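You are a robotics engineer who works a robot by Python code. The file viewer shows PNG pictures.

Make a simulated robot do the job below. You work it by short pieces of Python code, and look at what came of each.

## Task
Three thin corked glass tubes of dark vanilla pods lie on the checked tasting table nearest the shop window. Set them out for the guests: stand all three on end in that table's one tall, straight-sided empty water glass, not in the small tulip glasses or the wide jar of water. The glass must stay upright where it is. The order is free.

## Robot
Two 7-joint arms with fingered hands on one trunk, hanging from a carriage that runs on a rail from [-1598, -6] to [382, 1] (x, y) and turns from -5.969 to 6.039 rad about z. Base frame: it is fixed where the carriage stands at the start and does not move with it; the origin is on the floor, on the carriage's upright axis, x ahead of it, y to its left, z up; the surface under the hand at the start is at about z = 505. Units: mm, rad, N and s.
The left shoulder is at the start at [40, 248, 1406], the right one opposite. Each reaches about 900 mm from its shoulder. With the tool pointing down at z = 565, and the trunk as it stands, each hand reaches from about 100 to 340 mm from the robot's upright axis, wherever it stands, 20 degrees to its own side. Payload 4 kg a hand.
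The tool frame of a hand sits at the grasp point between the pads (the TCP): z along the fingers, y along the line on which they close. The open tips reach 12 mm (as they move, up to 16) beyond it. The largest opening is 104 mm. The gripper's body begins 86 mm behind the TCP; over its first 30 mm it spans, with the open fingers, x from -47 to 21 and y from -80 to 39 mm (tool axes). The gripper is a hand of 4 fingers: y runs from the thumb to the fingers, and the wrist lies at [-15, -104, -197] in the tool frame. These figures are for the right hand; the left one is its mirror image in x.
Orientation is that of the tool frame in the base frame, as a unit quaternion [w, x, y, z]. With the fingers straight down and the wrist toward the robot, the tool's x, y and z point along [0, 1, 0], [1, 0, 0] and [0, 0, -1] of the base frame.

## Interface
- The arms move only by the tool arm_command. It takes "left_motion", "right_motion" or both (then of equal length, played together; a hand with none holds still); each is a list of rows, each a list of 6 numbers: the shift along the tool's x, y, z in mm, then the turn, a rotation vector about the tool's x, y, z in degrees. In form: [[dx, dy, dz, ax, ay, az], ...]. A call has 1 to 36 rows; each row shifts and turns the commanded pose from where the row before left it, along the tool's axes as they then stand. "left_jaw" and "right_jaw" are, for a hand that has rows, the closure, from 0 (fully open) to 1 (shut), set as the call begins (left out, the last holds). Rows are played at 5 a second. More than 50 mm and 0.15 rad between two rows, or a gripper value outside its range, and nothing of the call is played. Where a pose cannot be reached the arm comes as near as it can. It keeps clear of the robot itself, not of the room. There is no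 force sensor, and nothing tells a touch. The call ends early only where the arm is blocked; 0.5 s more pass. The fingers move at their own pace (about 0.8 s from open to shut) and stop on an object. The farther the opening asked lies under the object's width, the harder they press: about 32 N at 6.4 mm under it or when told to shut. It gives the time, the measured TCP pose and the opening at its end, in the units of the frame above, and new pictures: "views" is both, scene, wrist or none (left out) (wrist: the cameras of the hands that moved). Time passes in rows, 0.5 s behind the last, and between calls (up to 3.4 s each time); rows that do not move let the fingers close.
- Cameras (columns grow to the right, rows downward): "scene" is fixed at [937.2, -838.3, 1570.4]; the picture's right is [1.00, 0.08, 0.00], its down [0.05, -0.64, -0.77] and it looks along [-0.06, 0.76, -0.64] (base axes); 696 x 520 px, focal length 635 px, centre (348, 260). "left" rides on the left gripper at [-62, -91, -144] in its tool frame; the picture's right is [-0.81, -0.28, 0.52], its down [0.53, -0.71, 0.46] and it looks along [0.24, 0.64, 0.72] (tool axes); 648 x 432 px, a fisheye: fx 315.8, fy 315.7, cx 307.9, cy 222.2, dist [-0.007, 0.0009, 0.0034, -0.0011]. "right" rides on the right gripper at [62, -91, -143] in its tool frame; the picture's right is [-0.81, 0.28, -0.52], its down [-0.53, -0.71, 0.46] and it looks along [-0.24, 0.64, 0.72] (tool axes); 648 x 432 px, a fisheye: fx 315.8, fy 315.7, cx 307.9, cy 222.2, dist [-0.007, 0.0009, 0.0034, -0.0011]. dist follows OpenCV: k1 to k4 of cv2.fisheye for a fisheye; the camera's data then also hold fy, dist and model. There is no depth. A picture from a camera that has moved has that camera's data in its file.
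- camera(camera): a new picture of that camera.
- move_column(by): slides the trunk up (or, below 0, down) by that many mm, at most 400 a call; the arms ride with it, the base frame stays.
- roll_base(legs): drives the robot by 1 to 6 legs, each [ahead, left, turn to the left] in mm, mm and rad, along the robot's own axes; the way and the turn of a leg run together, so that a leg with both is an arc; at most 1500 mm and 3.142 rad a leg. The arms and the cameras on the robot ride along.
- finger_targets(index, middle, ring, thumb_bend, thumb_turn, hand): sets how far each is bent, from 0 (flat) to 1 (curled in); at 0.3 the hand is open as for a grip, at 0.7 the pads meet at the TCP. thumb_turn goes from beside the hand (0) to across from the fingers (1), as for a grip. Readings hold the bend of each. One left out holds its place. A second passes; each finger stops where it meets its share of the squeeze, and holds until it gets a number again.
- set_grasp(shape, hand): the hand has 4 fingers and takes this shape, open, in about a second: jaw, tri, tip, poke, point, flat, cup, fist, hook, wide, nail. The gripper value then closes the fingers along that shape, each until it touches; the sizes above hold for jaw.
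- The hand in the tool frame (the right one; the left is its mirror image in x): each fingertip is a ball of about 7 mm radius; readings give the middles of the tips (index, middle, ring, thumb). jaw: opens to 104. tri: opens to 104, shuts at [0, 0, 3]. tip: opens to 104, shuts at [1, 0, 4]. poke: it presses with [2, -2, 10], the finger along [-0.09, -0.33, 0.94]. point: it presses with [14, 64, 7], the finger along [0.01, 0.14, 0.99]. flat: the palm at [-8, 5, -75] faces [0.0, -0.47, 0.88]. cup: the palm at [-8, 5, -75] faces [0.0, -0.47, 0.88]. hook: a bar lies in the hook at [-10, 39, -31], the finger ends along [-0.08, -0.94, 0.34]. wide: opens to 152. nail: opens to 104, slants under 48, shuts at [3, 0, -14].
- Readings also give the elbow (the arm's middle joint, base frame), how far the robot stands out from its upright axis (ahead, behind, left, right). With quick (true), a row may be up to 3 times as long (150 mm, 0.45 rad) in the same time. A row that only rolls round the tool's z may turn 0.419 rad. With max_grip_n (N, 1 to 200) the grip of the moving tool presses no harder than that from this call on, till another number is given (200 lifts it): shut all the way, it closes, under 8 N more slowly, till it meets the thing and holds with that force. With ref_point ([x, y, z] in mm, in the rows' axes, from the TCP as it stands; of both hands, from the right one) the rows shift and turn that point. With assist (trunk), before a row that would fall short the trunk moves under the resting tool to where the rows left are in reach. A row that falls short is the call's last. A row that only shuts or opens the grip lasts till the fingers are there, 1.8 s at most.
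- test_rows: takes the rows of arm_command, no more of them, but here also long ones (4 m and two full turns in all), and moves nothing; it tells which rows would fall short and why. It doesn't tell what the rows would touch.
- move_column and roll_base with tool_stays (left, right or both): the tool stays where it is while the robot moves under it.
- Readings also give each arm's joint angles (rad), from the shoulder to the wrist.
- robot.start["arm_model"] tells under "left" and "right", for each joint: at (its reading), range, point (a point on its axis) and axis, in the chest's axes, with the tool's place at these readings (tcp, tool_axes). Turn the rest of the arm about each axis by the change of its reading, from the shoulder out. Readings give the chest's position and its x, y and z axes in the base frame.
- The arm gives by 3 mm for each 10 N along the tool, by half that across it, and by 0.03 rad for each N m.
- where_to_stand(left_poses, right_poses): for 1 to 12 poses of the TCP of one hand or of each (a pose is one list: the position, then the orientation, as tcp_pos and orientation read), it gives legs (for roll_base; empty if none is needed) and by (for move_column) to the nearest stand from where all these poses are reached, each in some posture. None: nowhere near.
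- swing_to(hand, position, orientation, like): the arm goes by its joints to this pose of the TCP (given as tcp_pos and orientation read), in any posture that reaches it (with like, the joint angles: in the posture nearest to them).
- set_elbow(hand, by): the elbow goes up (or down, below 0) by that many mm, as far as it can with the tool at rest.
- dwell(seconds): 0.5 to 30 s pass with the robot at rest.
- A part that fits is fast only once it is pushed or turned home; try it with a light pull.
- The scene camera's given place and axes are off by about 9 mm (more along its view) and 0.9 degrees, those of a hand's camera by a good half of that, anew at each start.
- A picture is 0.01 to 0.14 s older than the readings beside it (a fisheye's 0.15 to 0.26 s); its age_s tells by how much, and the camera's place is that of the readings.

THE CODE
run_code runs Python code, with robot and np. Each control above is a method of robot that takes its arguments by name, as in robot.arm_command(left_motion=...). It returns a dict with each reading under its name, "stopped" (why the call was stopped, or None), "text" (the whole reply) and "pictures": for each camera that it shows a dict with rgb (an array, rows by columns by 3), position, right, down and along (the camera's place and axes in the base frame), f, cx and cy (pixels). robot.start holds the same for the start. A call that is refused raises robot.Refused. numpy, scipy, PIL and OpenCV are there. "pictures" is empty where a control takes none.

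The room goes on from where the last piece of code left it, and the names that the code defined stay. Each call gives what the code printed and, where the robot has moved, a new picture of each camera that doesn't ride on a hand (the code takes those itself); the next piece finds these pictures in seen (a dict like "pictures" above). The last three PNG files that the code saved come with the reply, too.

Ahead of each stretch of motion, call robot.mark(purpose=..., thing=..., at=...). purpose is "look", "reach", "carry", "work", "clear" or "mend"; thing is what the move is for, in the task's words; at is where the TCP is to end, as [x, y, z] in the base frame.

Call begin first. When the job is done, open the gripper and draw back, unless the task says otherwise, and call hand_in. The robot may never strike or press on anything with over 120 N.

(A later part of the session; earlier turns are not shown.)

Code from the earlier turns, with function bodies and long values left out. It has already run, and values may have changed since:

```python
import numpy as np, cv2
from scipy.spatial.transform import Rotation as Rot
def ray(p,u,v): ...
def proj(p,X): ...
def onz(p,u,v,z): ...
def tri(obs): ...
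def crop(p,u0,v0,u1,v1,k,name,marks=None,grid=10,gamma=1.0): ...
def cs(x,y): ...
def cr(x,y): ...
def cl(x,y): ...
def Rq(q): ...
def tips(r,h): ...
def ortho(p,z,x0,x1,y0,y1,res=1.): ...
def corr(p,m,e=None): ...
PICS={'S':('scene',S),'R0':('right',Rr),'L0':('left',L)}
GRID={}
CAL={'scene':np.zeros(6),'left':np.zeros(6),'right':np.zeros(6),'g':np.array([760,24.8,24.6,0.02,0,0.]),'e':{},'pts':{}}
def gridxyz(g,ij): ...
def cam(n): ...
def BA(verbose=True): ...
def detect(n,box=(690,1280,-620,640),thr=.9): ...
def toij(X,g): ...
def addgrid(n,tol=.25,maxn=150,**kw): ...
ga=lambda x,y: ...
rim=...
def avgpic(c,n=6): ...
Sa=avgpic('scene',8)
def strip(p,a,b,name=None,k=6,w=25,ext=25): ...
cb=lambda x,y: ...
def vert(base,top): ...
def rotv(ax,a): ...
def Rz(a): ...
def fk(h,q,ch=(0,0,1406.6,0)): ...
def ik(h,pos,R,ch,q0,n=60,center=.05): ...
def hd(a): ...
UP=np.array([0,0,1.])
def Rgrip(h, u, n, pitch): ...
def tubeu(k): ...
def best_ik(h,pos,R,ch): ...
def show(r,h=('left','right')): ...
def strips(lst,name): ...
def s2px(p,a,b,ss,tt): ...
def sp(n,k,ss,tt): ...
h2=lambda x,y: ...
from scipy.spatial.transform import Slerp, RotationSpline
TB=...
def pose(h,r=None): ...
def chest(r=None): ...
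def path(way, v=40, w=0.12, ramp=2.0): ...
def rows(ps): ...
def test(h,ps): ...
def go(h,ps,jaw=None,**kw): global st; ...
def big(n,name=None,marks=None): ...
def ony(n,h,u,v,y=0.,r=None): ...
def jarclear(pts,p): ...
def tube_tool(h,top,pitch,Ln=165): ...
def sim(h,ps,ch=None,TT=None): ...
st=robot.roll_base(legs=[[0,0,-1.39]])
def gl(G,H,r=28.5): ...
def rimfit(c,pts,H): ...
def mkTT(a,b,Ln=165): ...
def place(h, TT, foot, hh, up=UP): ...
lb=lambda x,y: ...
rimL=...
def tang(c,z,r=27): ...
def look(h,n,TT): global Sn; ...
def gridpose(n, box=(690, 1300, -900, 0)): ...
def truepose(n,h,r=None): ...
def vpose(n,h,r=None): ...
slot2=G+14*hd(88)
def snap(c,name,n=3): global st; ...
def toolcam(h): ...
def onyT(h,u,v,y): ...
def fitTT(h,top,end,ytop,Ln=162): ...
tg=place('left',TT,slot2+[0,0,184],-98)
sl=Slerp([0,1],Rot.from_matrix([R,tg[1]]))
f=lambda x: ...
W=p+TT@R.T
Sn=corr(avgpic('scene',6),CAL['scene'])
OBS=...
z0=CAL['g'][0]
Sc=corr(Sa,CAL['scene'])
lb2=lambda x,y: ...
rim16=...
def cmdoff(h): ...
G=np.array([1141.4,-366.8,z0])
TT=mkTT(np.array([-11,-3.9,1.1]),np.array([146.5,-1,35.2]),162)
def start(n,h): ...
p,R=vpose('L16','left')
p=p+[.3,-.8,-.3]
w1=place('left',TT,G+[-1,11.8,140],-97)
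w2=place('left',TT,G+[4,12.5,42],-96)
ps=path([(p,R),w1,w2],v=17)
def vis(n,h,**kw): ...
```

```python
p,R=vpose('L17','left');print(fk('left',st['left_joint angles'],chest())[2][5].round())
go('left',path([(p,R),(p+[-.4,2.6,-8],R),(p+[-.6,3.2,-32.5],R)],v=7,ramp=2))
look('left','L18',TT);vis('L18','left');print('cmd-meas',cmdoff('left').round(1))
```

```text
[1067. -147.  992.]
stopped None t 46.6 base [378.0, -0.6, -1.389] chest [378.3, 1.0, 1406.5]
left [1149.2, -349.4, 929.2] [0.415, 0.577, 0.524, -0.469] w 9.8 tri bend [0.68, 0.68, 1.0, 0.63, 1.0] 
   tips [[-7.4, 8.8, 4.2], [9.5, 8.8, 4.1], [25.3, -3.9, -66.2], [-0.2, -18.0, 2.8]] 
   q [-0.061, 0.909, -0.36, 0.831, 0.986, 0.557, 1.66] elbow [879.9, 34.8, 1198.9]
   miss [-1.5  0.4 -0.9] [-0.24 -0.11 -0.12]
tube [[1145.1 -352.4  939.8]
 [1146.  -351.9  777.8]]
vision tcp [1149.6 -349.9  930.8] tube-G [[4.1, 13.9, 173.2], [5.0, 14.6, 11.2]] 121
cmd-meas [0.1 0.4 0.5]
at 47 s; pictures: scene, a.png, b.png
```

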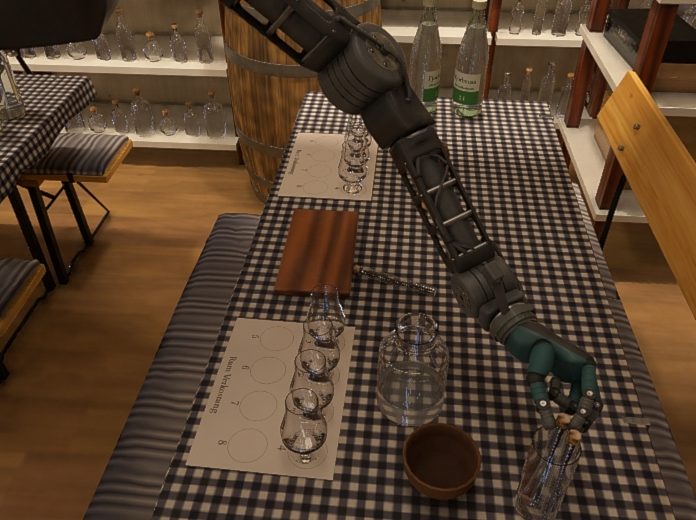

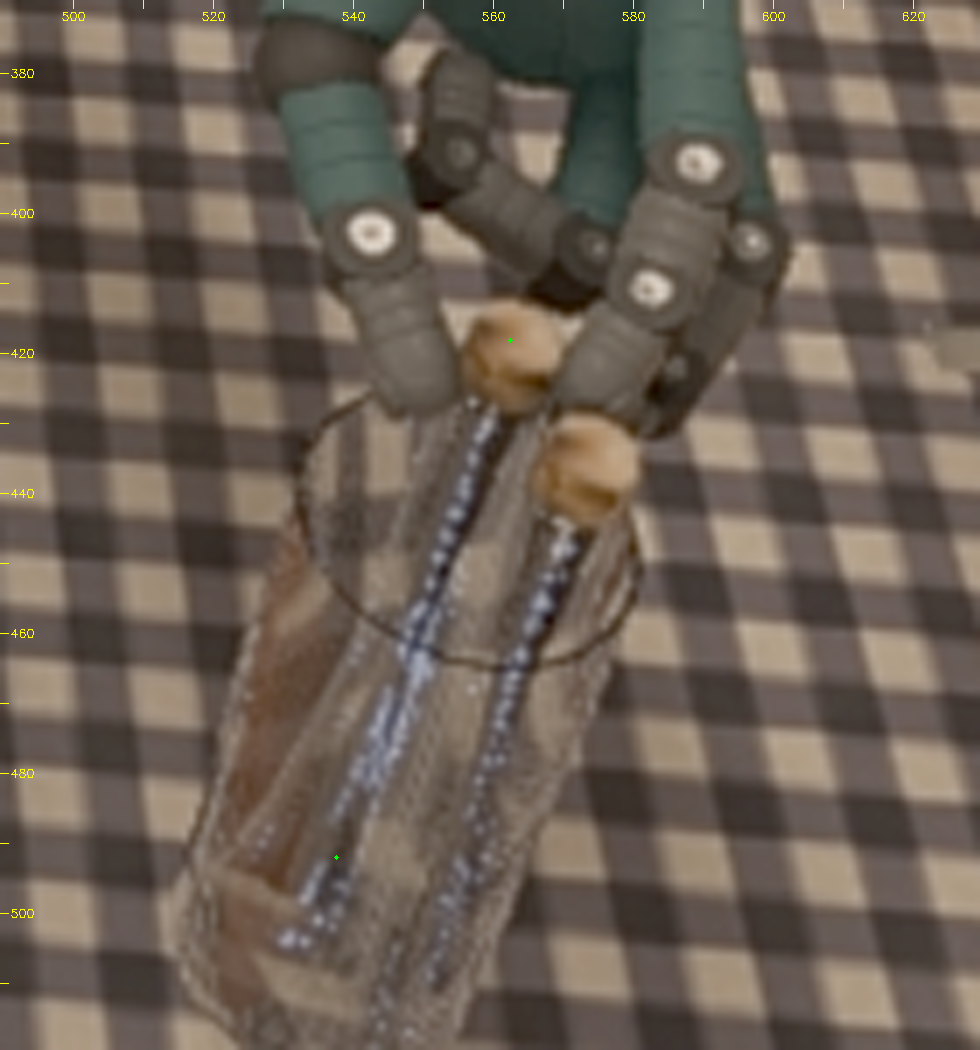

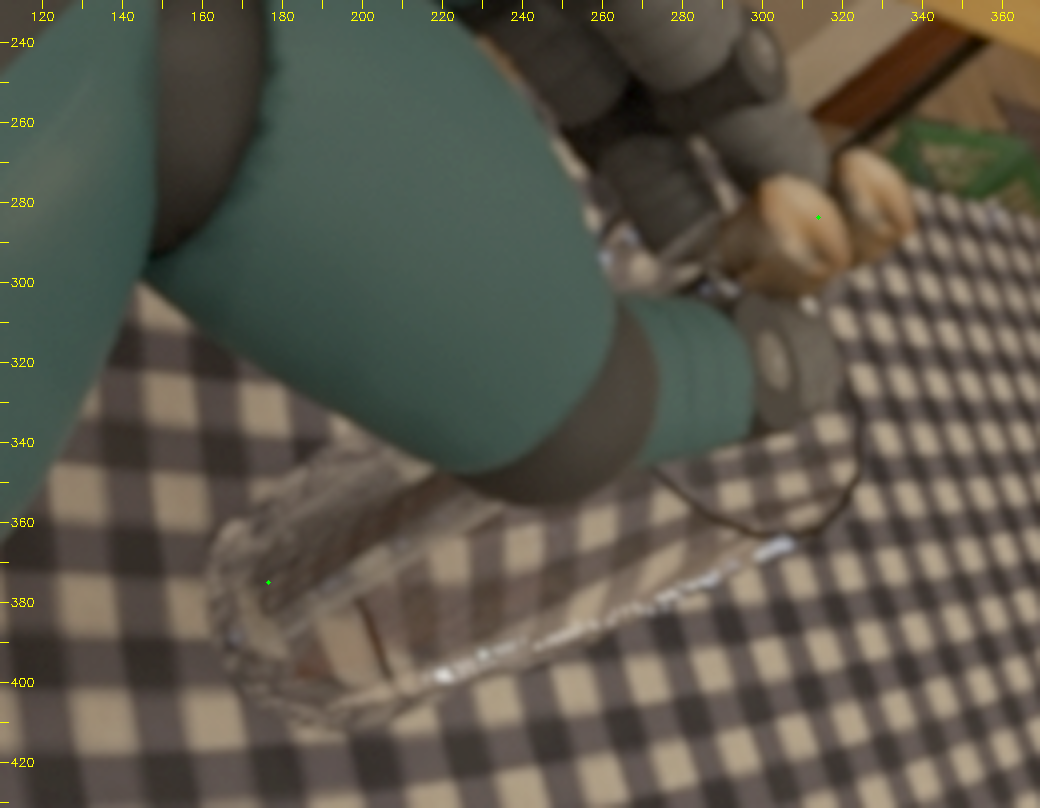

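```python
robot.mark(purpose='clear',thing='second vanilla tube standing in the tall water glass',at=[1040,-100,1080])
p,R=pose('left')
go('left',[(p,R),(p+[0,0,-1.2],R)],jaw=1.0,max_grip_n=4)
p,R=pose('left')
go('left',[(p,R)]*3,jaw=.70)
look('left','L19',TT);vis('L19','left')
```

```text
stopped None t 47.2 base [378.0, -0.6, -1.389] chest [378.4, 1.0, 1406.6]
left [1149.0, -350.0, 929.3] [0.416, 0.576, 0.524, -0.469] w 9.2 tri bend [0.68, 0.68, 1.0, 0.63, 1.0] 
   tips [[-7.4, 8.8, 4.2], [8.8, 10.1, 3.5], [25.3, -3.9, -66.2], [0.1, -19.1, 3.3]] 
   q [-0.056, 0.908, -0.363, 0.826, 0.983, 0.559, 1.663] elbow [874.9, 34.0, 1198.3]
   miss [-0.2 -0.6  1.3] [-0.11 -0.01  0.11]
stopped None t 48.5 base [378.0, -0.6, -1.389] chest [378.3, 1.0, 1406.5]
left [1148.8, -349.7, 928.8] [0.416, 0.577, 0.524, -0.468] w 31.0 tri bend [0.58, 0.58, 0.95, 0.58, 1.0] 
   tips [[-9.3, 22.9, 3.6], [8.9, 23.2, 3.7], [25.2, -7.0, -55.5], [-0.2, -24.3, 3.6]] 
   q [-0.056, 0.908, -0.363, 0.826, 0.984, 0.559, 1.662] elbow [874.9, 34.0, 1198.3]
   miss [-0.2  0.3 -0.5] [ 0.11 -0.12 -0.01]
tube [[1144.7 -352.7  939.3]
 [1146.  -352.2  777.4]]
vision tcp [1147.6 -351.2  928.9] tube-G [[2.0, 12.6, 171.3], [3.1, 13.2, 9.4]] 119
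at 49 s; pictures: scene, a.png, b.png
```

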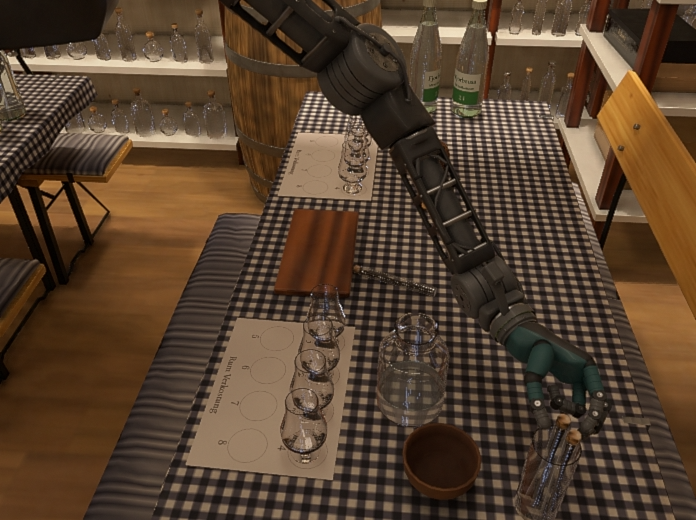

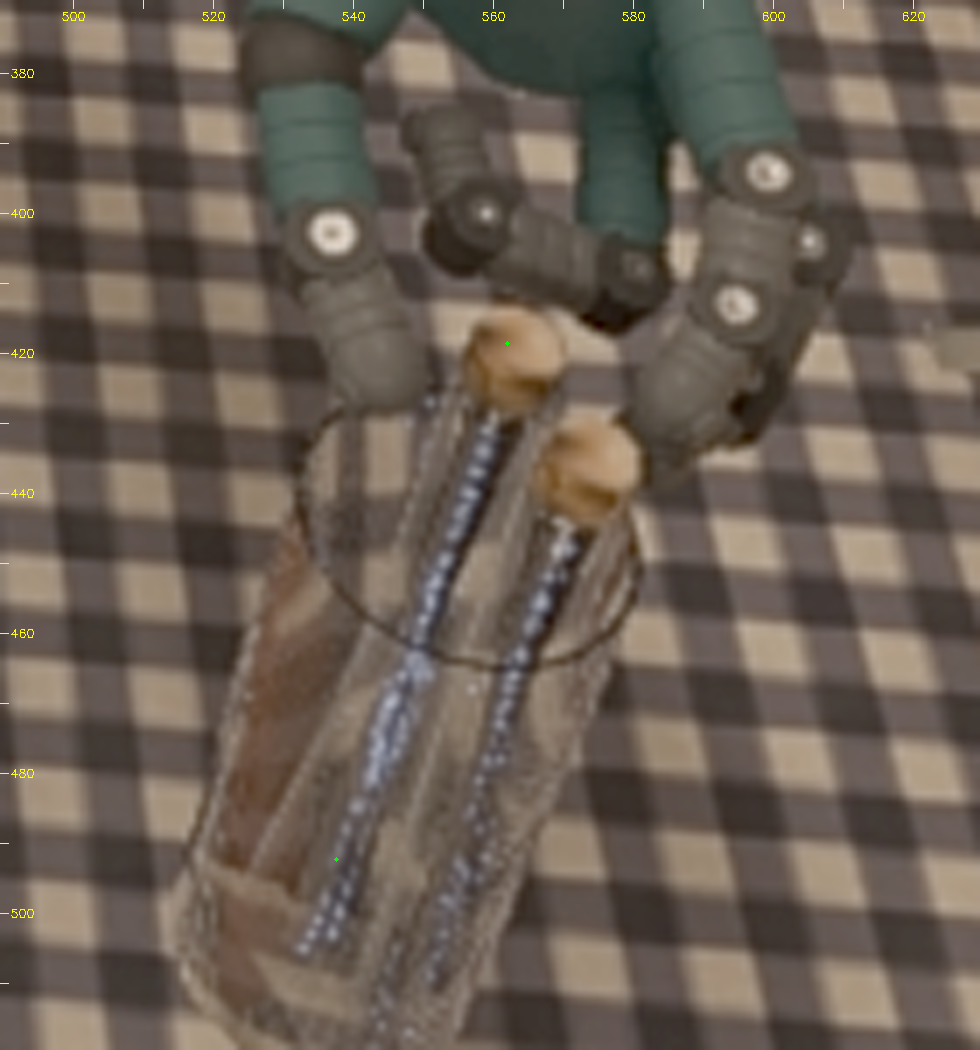

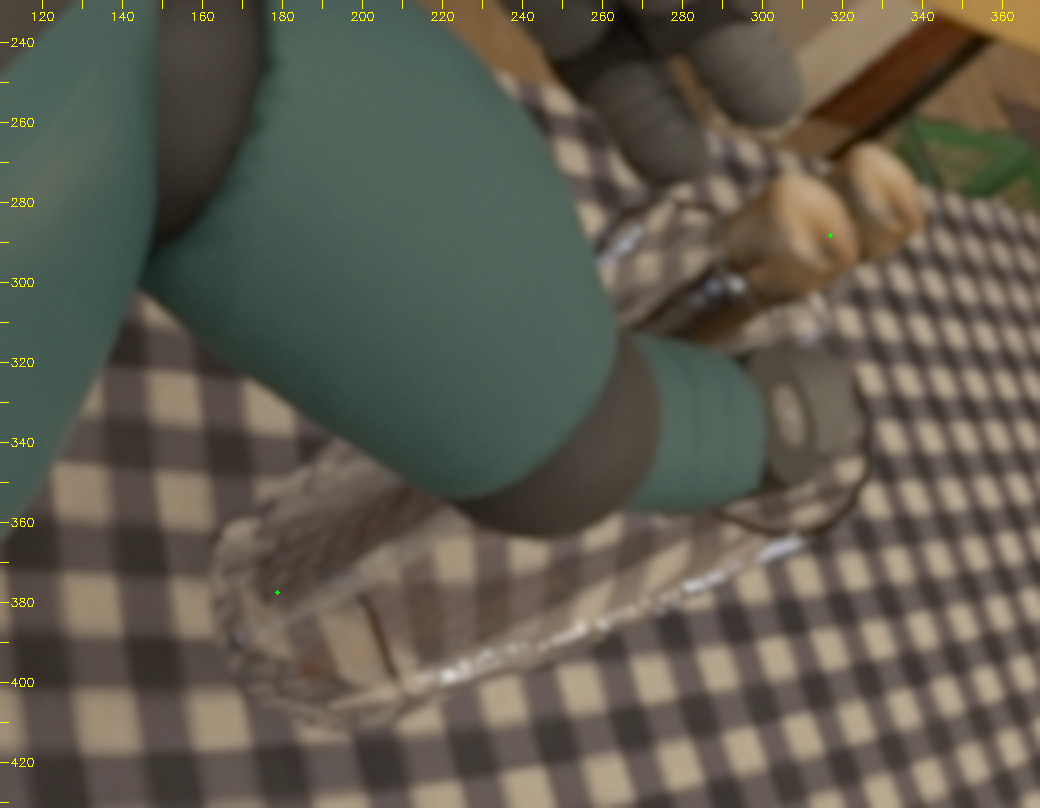

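```python
print('t2',tri([(Sn,563.3,419.3),(cam('L19'),313,284)]),'t1',tri([(Sn,574.2,434),(cam('L19'),330.5,276)]))
p,R=pose('left')
ps1=path([(p,R),(p+[-.8,1.5,14],R),(p+[-1,10,42],R)],v=16,ramp=1.)
ps2=path([ps1[-1],(np.array([1090,-325,1050.]),R),(np.array([850,-325,1110.]),R)],v=42,ramp=1.5)
ps=ps1+ps2[1:];sim('left',ps[::2]+[ps[-1]]);test('left',ps)
robot.mark(purpose='clear',thing='second vanilla tube standing in the tall water glass',at=[850,-325,1110])
go('left',ps)
TB['C']=(np.array([870.5,92.5,779.5]),np.array([1016.5,37.5,779.5]))
for th in(20,28,35):
    ch=(379,1,1407,np.radians(th))
    o=[best_ik('right',TB['C'][0]-10*tubeu('C'),Rgrip('right',tubeu('C'),-UP,8),ch)]+[best_ik('right',G+[-12,-5,dz],Rgrip('right',UP,hd(hh),11),ch) for hh in(25,32) for dz in(160,340)]
    print(th,[None if b is None else (round(float(b[2]),2),b[0].round(1).tolist()) for b in o])
```

```text
t2 (array([1146.3, -353.2,  938.8]), [0.0, 0.0]) t1 (array([1154.7, -373.4,  939. ]), [0.3, 0.3])
[1149. -350.  929.] end None wrist [1066. -144.  958.] elb [ 878.   35. 1197.] err 0.0 mg 0.80 [-0.06  0.91 -0.36  0.83  0.99  0.56  1.66]
[1148. -347.  950.] end None wrist [1065. -141.  979.] elb [ 884.   56. 1209.] err 0.0 mg 0.93 [-0.17  0.95 -0.26  0.97  1.07  0.51  1.57]
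[1148. -340.  971.] end None wrist [1065. -134. 1000.] elb [ 890.   76. 1223.] err 0.0 mg 0.87 [-0.28  0.99 -0.17  1.08  1.14  0.48  1.51]
[1122. -330. 1017.] end None wrist [1039. -124. 1046.] elb [ 884.  125. 1241.] err 0.0 mg 0.57 [-0.58  0.98  0.14  1.38  1.36  0.38  1.24]
[1059. -325. 1066.] end None wrist [ 976. -119. 1095.] elb [ 829.  178. 1215.] err 0.0 mg 0.43 [-0.73  0.73  0.44  1.74  1.85  0.19  0.51]
[ 983. -325. 1093.] end None wrist [ 900. -119. 1122.] elb [ 840.  202. 1254.] err 0.0 mg 0.23 [-0.92  0.8   0.41  2.02  2.16  0.45  0.26]
[ 904. -325. 1107.] end None wrist [ 821. -119. 1136.] elb [ 830.  213. 1254.] err 0.0 mg 0.19 [-0.96  0.78  0.31  2.23  2.22  0.63  0.1 ]
[ 850. -325. 1110.] end None wrist [ 767. -119. 1139.] elb [ 818.  215. 1241.] err 0.0 mg 0.19 [-0.93  0.74  0.18  2.32  2.18  0.74  0.01]
[ 850. -325. 1110.] end None wrist [ 767. -119. 1139.] elb [ 814.  216. 1239.] err 0.0 mg 0.19 [-0.93  0.72  0.18  2.32  2.18  0.73 -0.  ]
14 rows: every row is in reach
left fingertips at the last pose, as now bent (base frame): [[874.0, -332.0, 1118.0], [874.0, -329.0, 1101.0], [850.0, -264.0, 1098.0], [827.0, -325.0, 1110.0]]
stopped None t 51.8 base [378.1, -0.6, -1.389] chest [378.6, 2.0, 1408.7]
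left [850.1, -322.6, 1110.4] [0.416, 0.576, 0.525, -0.468] w 31.0 tri bend [0.58, 0.58, 0.95, 0.58, 1.0] 
   tips [[-9.3, 22.9, 3.6], [8.9, 23.2, 3.7], [25.2, -7.0, -55.5], [-0.2, -24.3, 3.6]] 
   q [-0.946, 0.759, 0.178, 2.325, 2.168, 0.756, 0.04] elbow [823.2, 216.5, 1246.6]
   miss [0.1 2.4 0.4] [0.01 0.1  0.13]
20 [(0.84, [0.4, 0.4, -1.1, 1.3, 0.5, -0.5, -0.1]), (0.71, [0.1, 0.3, 0.4, 1.0, 0.5, 0.2, 1.2]), (0.66, [0.0, 0.3, 0.5, 1.6, 0.0, -0.3, 1.7]), (0.88, [0.1, 0.5, 0.0, 0.9, 0.8, 0.3, 1.3]), (0.8, [-0.1, 0.4, 0.5, 1.6, 0.3, -0.3, 1.5])]
28 [(0.97, [0.3, 0.6, -1.0, 1.4, 0.4, -0.5, 0.0]), (0.71, [-0.0, 0.3, 0.6, 1.1, 0.5, 0.2, 1.3]), (0.66, [-0.1, 0.3, 0.7, 1.7, 0.1, -0.3, 1.7]), (0.92, [-0.1, 0.5, 0.3, 1.0, 0.7, 0.3, 1.4]), (0.79, [-0.2, 0.4, 0.7, 1.7, 0.4, -0.3, 1.5])]
35 [(1.03, [0.2, 0.7, -0.8, 1.5, 0.4, -0.5, 0.2]), (0.69, [-0.2, 0.3, 0.7, 1.1, 0.4, 0.2, 1.4]), (0.65, [-0.3, 0.2, 0.9, 1.7, 0.1, -0.3, 1.7]), (0.88, [-0.3, 0.5, 0.5, 1.1, 0.6, 0.3, 1.4]), (0.77, [-0.4, 0.4, 0.8, 1.7, 0.5, -0.2, 1.5])]
at 52 s; pictures: scene
```

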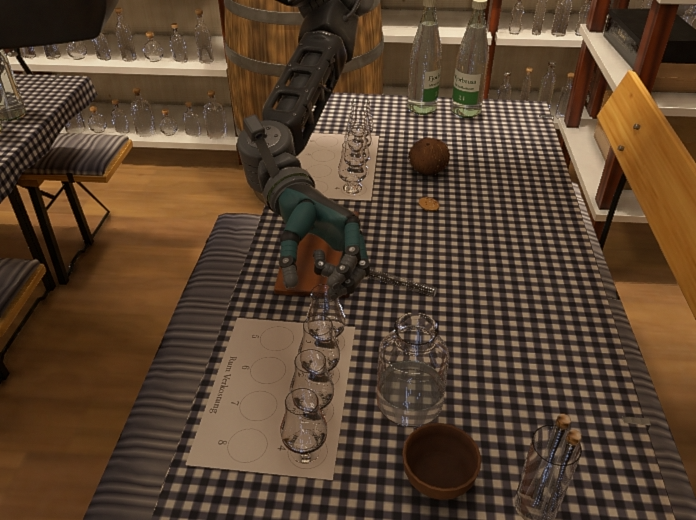

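```python
robot.mark(purpose='reach',thing='vanilla tube on the tablecloth',at=[880,89,783])
st=robot.roll_base(legs=[[0,0,1.81]]);show(st);print(chest())
snap('right','R20');big('R20',marks=np.array(TB['C']))
addgrid('R20',thr=.88)
```

```text
stopped None t 56.4 base [383.7, -0.4, 0.402] chest [378.6, 2.0, 1408.7]
left [589.2, 533.7, 1110.3] [0.626, -0.049, 0.778, 0.032] w 31.0 tri bend [0.58, 0.58, 0.95, 0.58, 1.0] 
   tips [[-9.3, 22.9, 3.6], [8.9, 23.2, 3.7], [25.2, -7.0, -55.5], [-0.2, -24.3, 3.6]] 
   q [-0.948, 0.759, 0.182, 2.323, 2.168, 0.752, 0.044] elbow [70.3, 390.3, 1248.4]
right [859.4, 102.7, 1058.4] [0.0, 0.551, 0.835, 0.0] w 103.8 jaw bend [0.3, 0.3, 0.3, 0.3, 0.97] 
   tips [[5.9, 58.1, 2.8], [-11.0, 58.9, 3.6], [-27.9, 58.9, -0.1], [-0.7, -58.9, 1.8]] 
   q [0.136, 0.124, -0.475, 2.084, -0.127, -1.576, 0.473] elbow [588.7, -205.8, 1089.7]
(378.6, 2.0, 1408.7, np.float64(0.40386765387351375))
R20 397 150 offset [-2.6  6.7]
at 56 s; pictures: scene, R20.png
```

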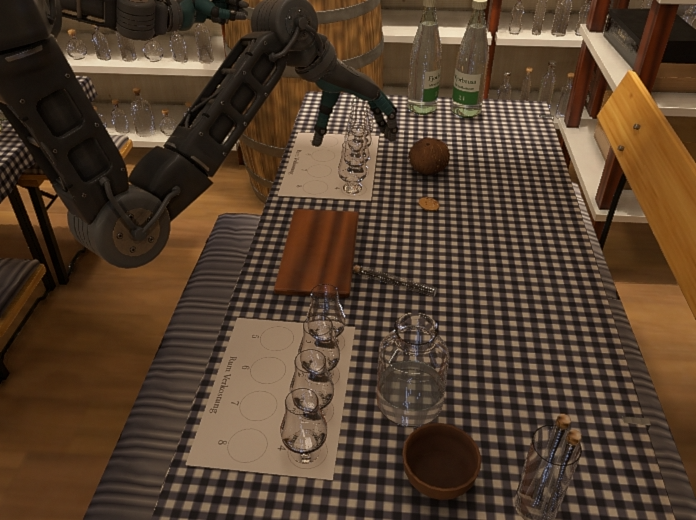

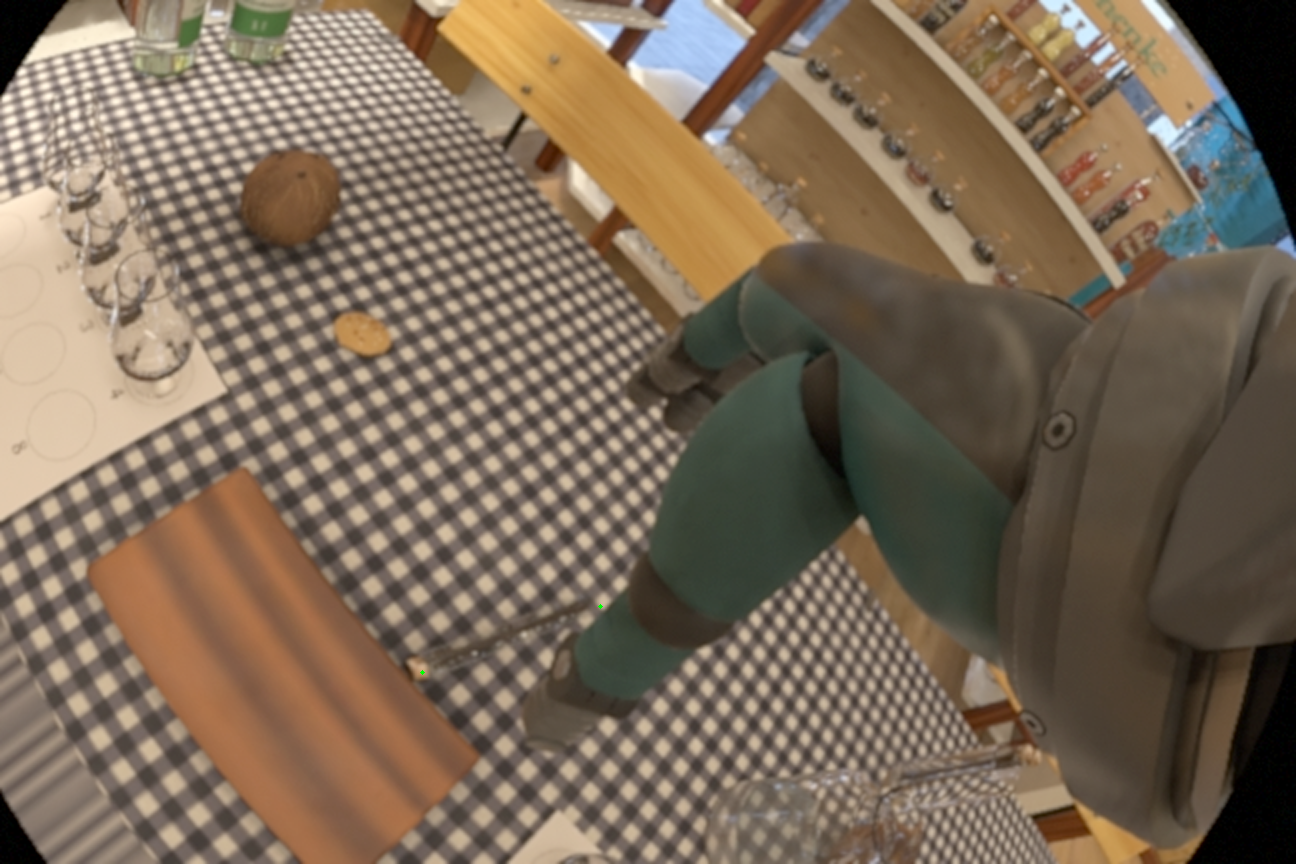

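```python
c,e,k=gridpose('R20',box=(690,1280,-300,640));print(e.round(4),k);CAL['e']['R20']=e
p,R=vpose('R20','right');print(p.round(1),onz(cam('R20'),*h2(419,668),779.5).round(1));GRID.pop('R20')
uC=tubeu('C');RC=Rgrip('right',uC,-UP,9);pC=TB['C'][0]-9*uC+2.5*RC[:,1];pC[2]=782
ps=path([(p,R),(pC+[0,0,50],RC)]);test('right',ps)
st=robot.set_grasp(shape='tri',hand='right')
go('right',ps,jaw=.71)
snap('right','R21');c,e,k=gridpose('R21',box=(690,1280,-300,640));print(e.round(4),k);CAL['e']['R21']=e;print(vpose('R21','right')[0].round(1))
p,R=vpose('R21','right')
big('R21',marks=np.r_[p+np.array(st['right_fingertips'])@R.T,np.array(TB['C'])])
strips([(cam('R21'),'C'),(cam('R20'),'C'),(cam('L12'),'C'),(cam('L13'),'C')],'a.png')
```

```text
[-0.444   1.0989  0.1426 -0.0086 -0.0033 -0.0094] 320
[ 859.3  101.5 1059.1] [871.7  92.7 779.5]
9 rows: every row is in reach
right fingertips at the last pose, as now bent (base frame): [[894.0, 151.0, 828.0], [910.0, 146.0, 829.0], [925.0, 140.0, 836.0], [859.0, 39.0, 829.0]]
stopped None t 59.8 base [383.7, -0.4, 0.402] chest [378.5, 2.0, 1408.5]
right [879.7, 93.0, 832.0] [0.077, 0.176, 0.981, -0.011] w 28.0 tri bend [0.58, 0.58, 0.95, 0.59, 1.0] 
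   tips [[8.5, 21.5, 4.3], [-9.3, 22.0, 3.7], [-24.6, -7.1, -55.0], [-0.1, -23.1, 4.2]] 
   q [0.22, 0.438, -0.738, 1.499, 0.468, -0.721, -0.232] elbow [638.8, -287.4, 1116.2]
   miss [-0.1  1.3  0. ] [ 0.32 -0.04  0.32]
[ 0.8087 -0.4491  0.4736 -0.0015 -0.0028 -0.0055] 149
[881.2  91.7 832.7]
at 60 s; pictures: scene, R21.png, a.png
```

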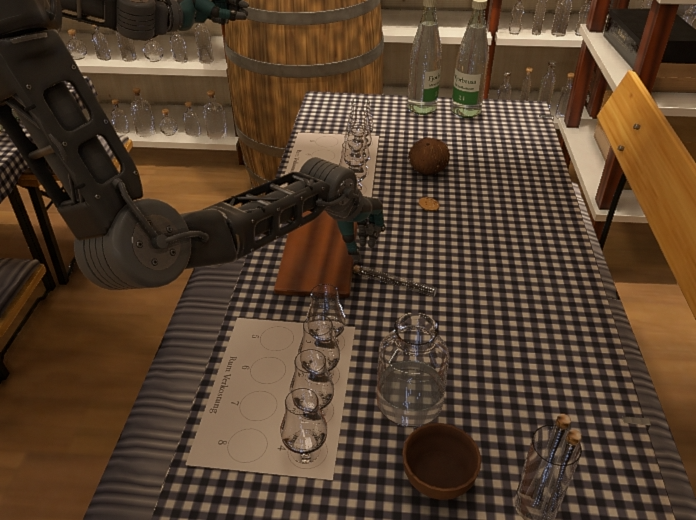

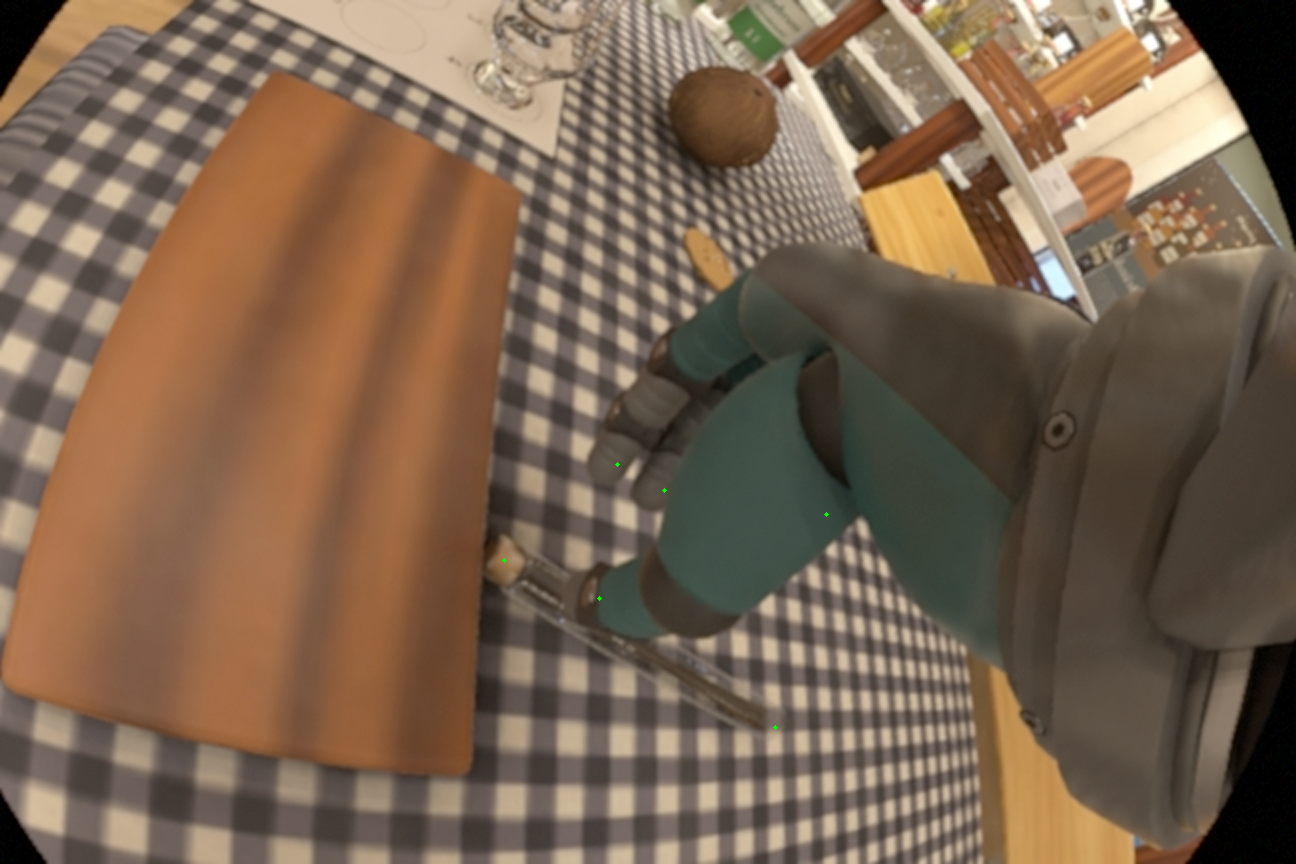

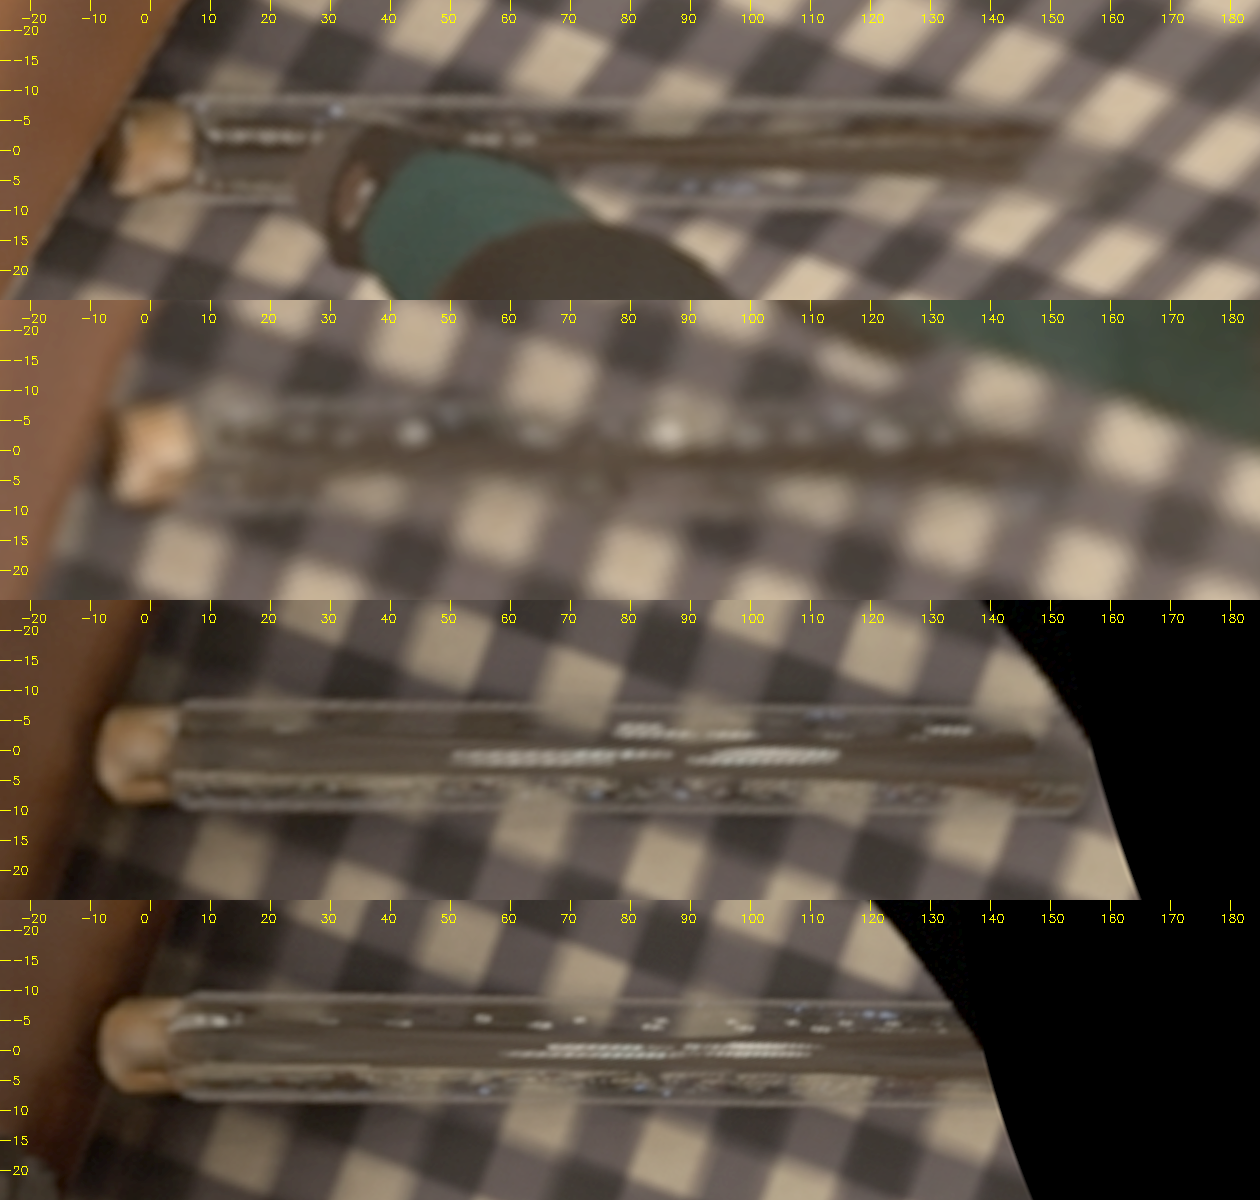

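```python
TR=toolcam('right');TR['rgb']=PICS['R21'][1]['rgb'];p,R=pose('right')
print(TR['position'].round(1),(R.T@(corr(PICS['R21'][1],CAL['right'])['position']-p)).round(1))
crop(TR,270,190,370,330,8,'a.png',gamma=.6,marks=proj(TR,np.array(st['right_fingertips'])))
TL=toolcam('left');TL['rgb']=PICS['L19'][1]['rgb']
crop(TL,246,220,346,360,8,'b.png',gamma=.6,marks=proj(TL,np.array(st['left_fingertips'])))
# board's edge seen from the right camera
for z in(781,785):print(z,[onz(cam('R21'),*h2(x,y),z).round(1).tolist() for x,y in((471,760),(479,620),(490,470),(520,200))])
```

```text
[  58.4 -100.9 -142.8] [  60.2 -101.6 -141.1]
781 [[860.8, 24.0, 781.0], [861.4, 69.7, 781.0], [861.2, 124.0, 781.0], [859.5, 270.8, 781.0]]
785 [[858.8, 24.0, 785.0], [859.3, 68.7, 785.0], [859.1, 121.8, 785.0], [857.5, 265.4, 785.0]]
at 60 s; pictures: a.png, b.png
```

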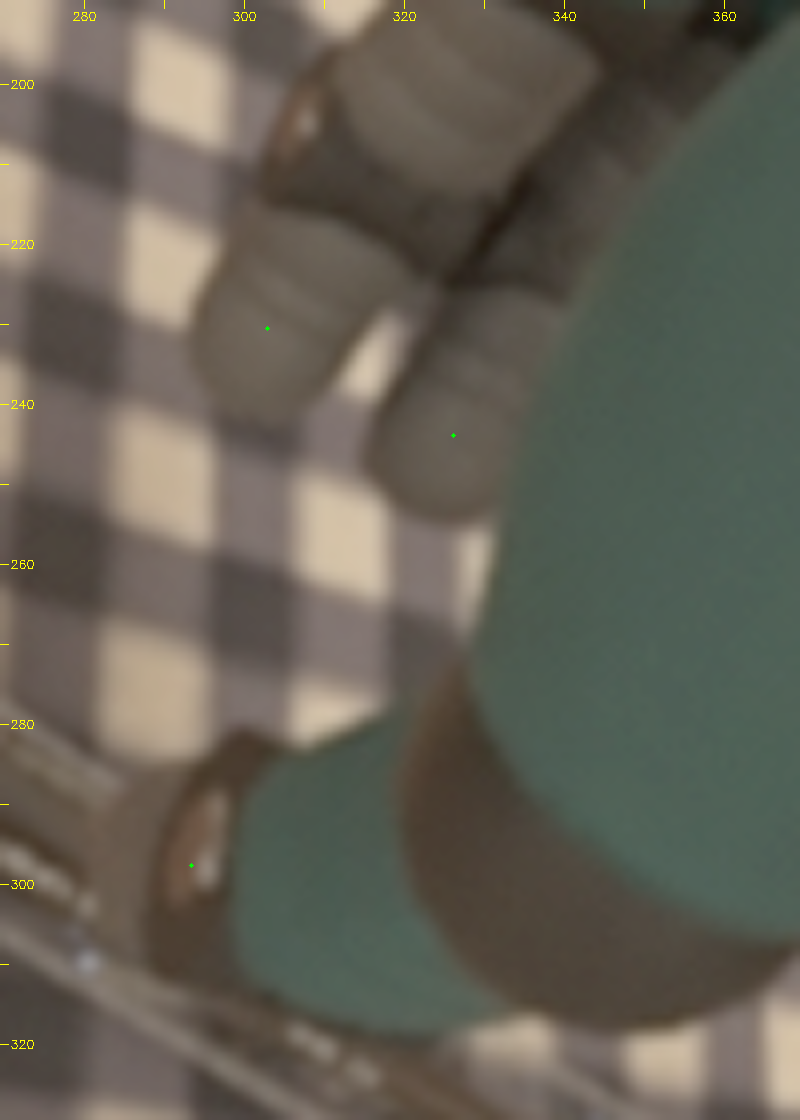

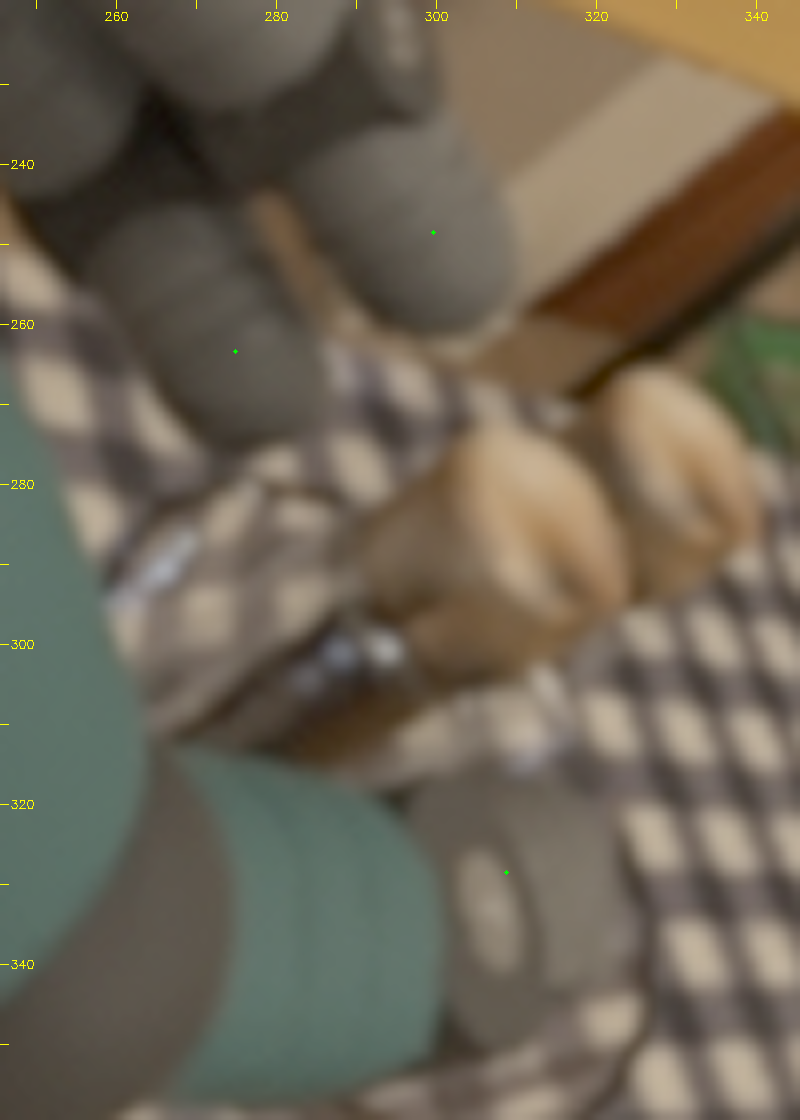

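```python
def vpose(n,h):
    c=cam(n);t=toolcam(h);R=np.c_[c['right'],c['down'],c['along']]@np.c_[t['right'],t['down'],t['along']].T
    return c['position']-R@t['position'],R
p,R=vpose('R21','right');off=cmdoff('right');print(p.round(1),'cmd-meas',off.round(1))
pC=TB['C'][0]-9.5*uC+3*RC[:,1];pC[2]=782.8
print(pC.round(1),(pC+np.array(st['right_fingertips'])@RC.T).round(1))
go('right',path([(p+.5*off,R),(pC+[0,0,24],RC),(pC,RC)],v=14))
snap('right','R22');c,e,k=gridpose('R22',box=(690,1280,-300,640));CAL['e']['R22']=e;p,R=vpose('R22','right')
print(p.round(1),k,(p+np.array(st['right_fingertips'])@R.T).round(1),'cmd-meas',cmdoff('right').round(1))
print('cork in tool',(R.T@(TB['C'][0]-p)).round(1))
crop(cam('R22'),200,170,420,370,5,'b.png',gamma=.6,marks=proj(cam('R22'),np.array(TB['C'])))
```

```text
[878.8  92.5 830.5] cmd-meas [-0.4  1.8 -0.6]
[880.4  92.  782.8] [[880.8 114.8 777.2]
 [897.3 109.1 780.6]
 [892.6  79.8 841. ]
 [873.   70.1 778.7]]
stopped None t 61.4 base [383.7, -0.4, 0.402] chest [378.6, 1.9, 1408.5]
right [881.1, 91.2, 783.1] [0.075, 0.176, 0.981, -0.015] w 28.3 tri bend [0.58, 0.58, 0.95, 0.59, 1.0] 
   tips [[8.5, 21.5, 4.3], [-9.3, 22.0, 3.7], [-24.6, -7.1, -55.0], [-0.1, -23.1, 4.2]] 
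   q [0.241, 0.384, -0.77, 1.321, 0.482, -0.606, -0.283] elbow [637.8, -268.0, 1112.6]
   miss [ 0.7 -0.8  0.3] [-0.08  0.27  0.29]
[879.6  92.2 784.6] 122 [[879.9 115.1 779. ]
 [896.5 109.4 782.3]
 [891.9  80.  842.7]
 [872.2  70.3 780.5]] cmd-meas [-0.1  1.8  0.9]
cork in tool [ 9.3 -2.9  3.7]
at 61 s; pictures: scene, b.png
```

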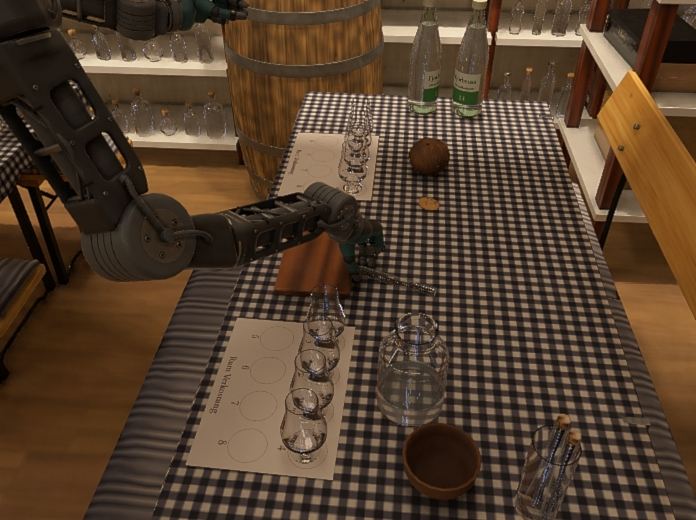

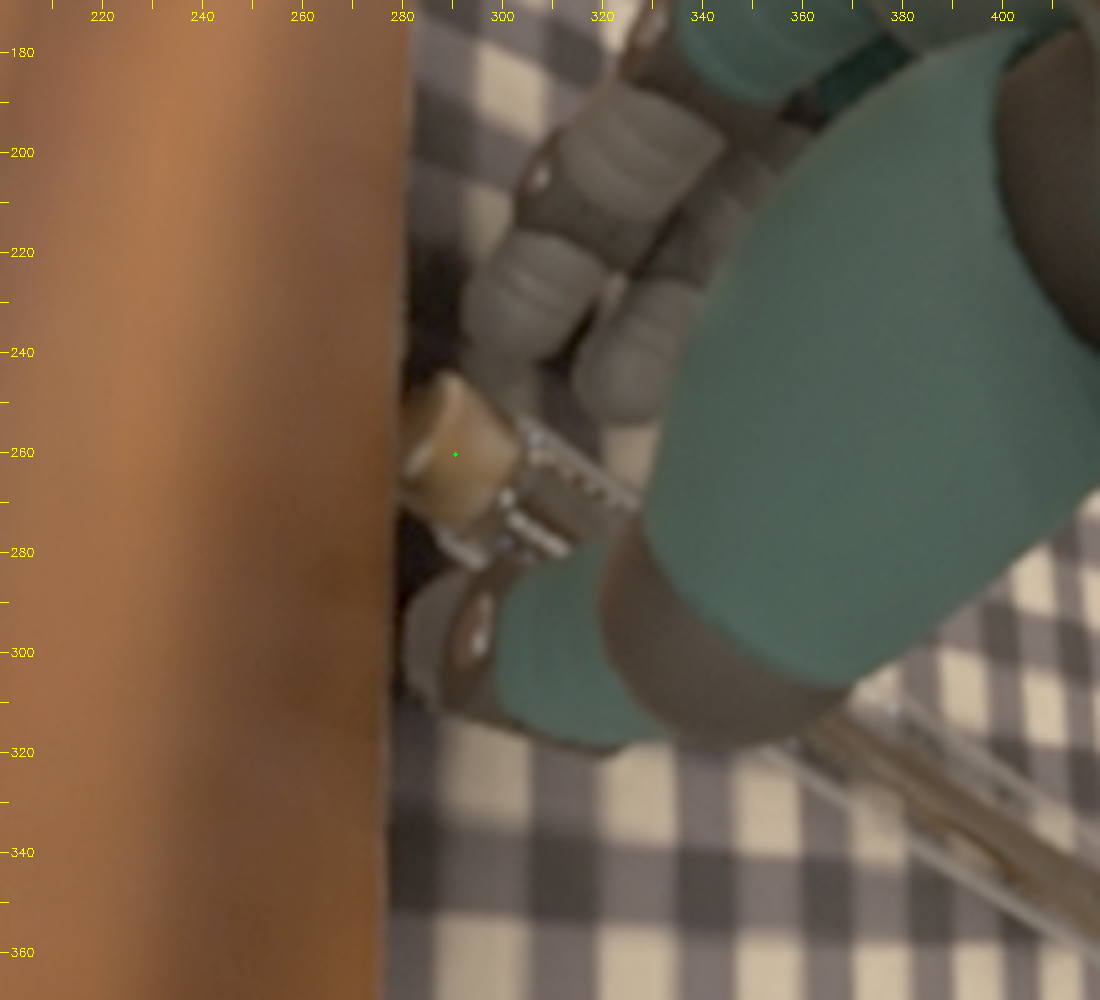

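```python
p,R=pose('right')
go('right',[(p,R),(p+[0,-.8,-2.3],R)])
p,R=pose('right')
go('right',[(p,R)]*5,jaw=1.0,max_grip_n=14)
snap('right','R23');crop(cam('R23'),200,170,420,370,5,'a.png',gamma=.6)
tp=np.array(st['right_fingertips']);gap=(tp[0,1]+tp[1,1])/2-tp[3,1];print(gap)
if 25<gap<34:
    robot.mark(purpose='carry',thing='vanilla tube from the tablecloth to the tall water glass',at=[1128,-372,926])
    p,R=pose('right')
    go('right',path([(p,R),(p+[2,0,36],R)],v=9,ramp=1.5))
    snap('right','R24');crop(cam('R24'),240,180,500,420,4,'b.png',gamma=.6)
```

```text
stopped None t 61.9 base [383.6, -0.4, 0.402] chest [378.7, 1.9, 1408.5]
right [880.2, 92.5, 783.3] [0.076, 0.176, 0.981, -0.013] w 28.3 tri bend [0.59, 0.58, 0.95, 0.59, 1.0] 
   tips [[9.7, 21.2, 4.4], [-9.3, 22.0, 3.7], [-24.6, -7.1, -55.0], [-0.1, -23.1, 4.2]] 
   q [0.243, 0.382, -0.771, 1.314, 0.487, -0.599, -0.288] elbow [639.7, -266.9, 1113.0]
   miss [-0.9  2.1  2.5] [ 0.2  -0.15  0.02]
stopped None t 63.8 base [383.7, -0.4, 0.402] chest [378.8, 2.0, 1408.5]
right [880.3, 92.9, 783.4] [0.076, 0.176, 0.981, -0.013] w 10.6 tri bend [0.65, 0.66, 1.0, 0.65, 1.0] 
   tips [[8.0, 11.6, 4.1], [-9.4, 12.8, 3.8], [-24.9, -5.8, -63.0], [-0.5, -15.1, 2.7]] 
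   q [0.243, 0.38, -0.771, 1.314, 0.487, -0.599, -0.288] elbow [642.1, -266.7, 1113.2]
   miss [0.1 0.4 0.1] [0. 0. 0.]
27.299999999999997
stopped None t 65.3 base [383.7, -0.4, 0.402] chest [378.6, 1.9, 1408.5]
right [882.0, 91.1, 816.8] [0.076, 0.176, 0.981, -0.014] w 10.5 tri bend [0.65, 0.66, 1.0, 0.65, 1.0] 
   tips [[8.2, 13.8, 4.5], [-9.4, 12.8, 3.8], [-25.7, -4.7, -64.6], [-0.5, -15.1, 2.7]] 
   q [0.232, 0.424, -0.749, 1.443, 0.475, -0.695, -0.248] elbow [642.8, -275.8, 1115.3]
   miss [-0.3 -1.8 -2.6] [-0.11  0.02 -0.01]
at 65 s; pictures: scene, a.png, b.png
```

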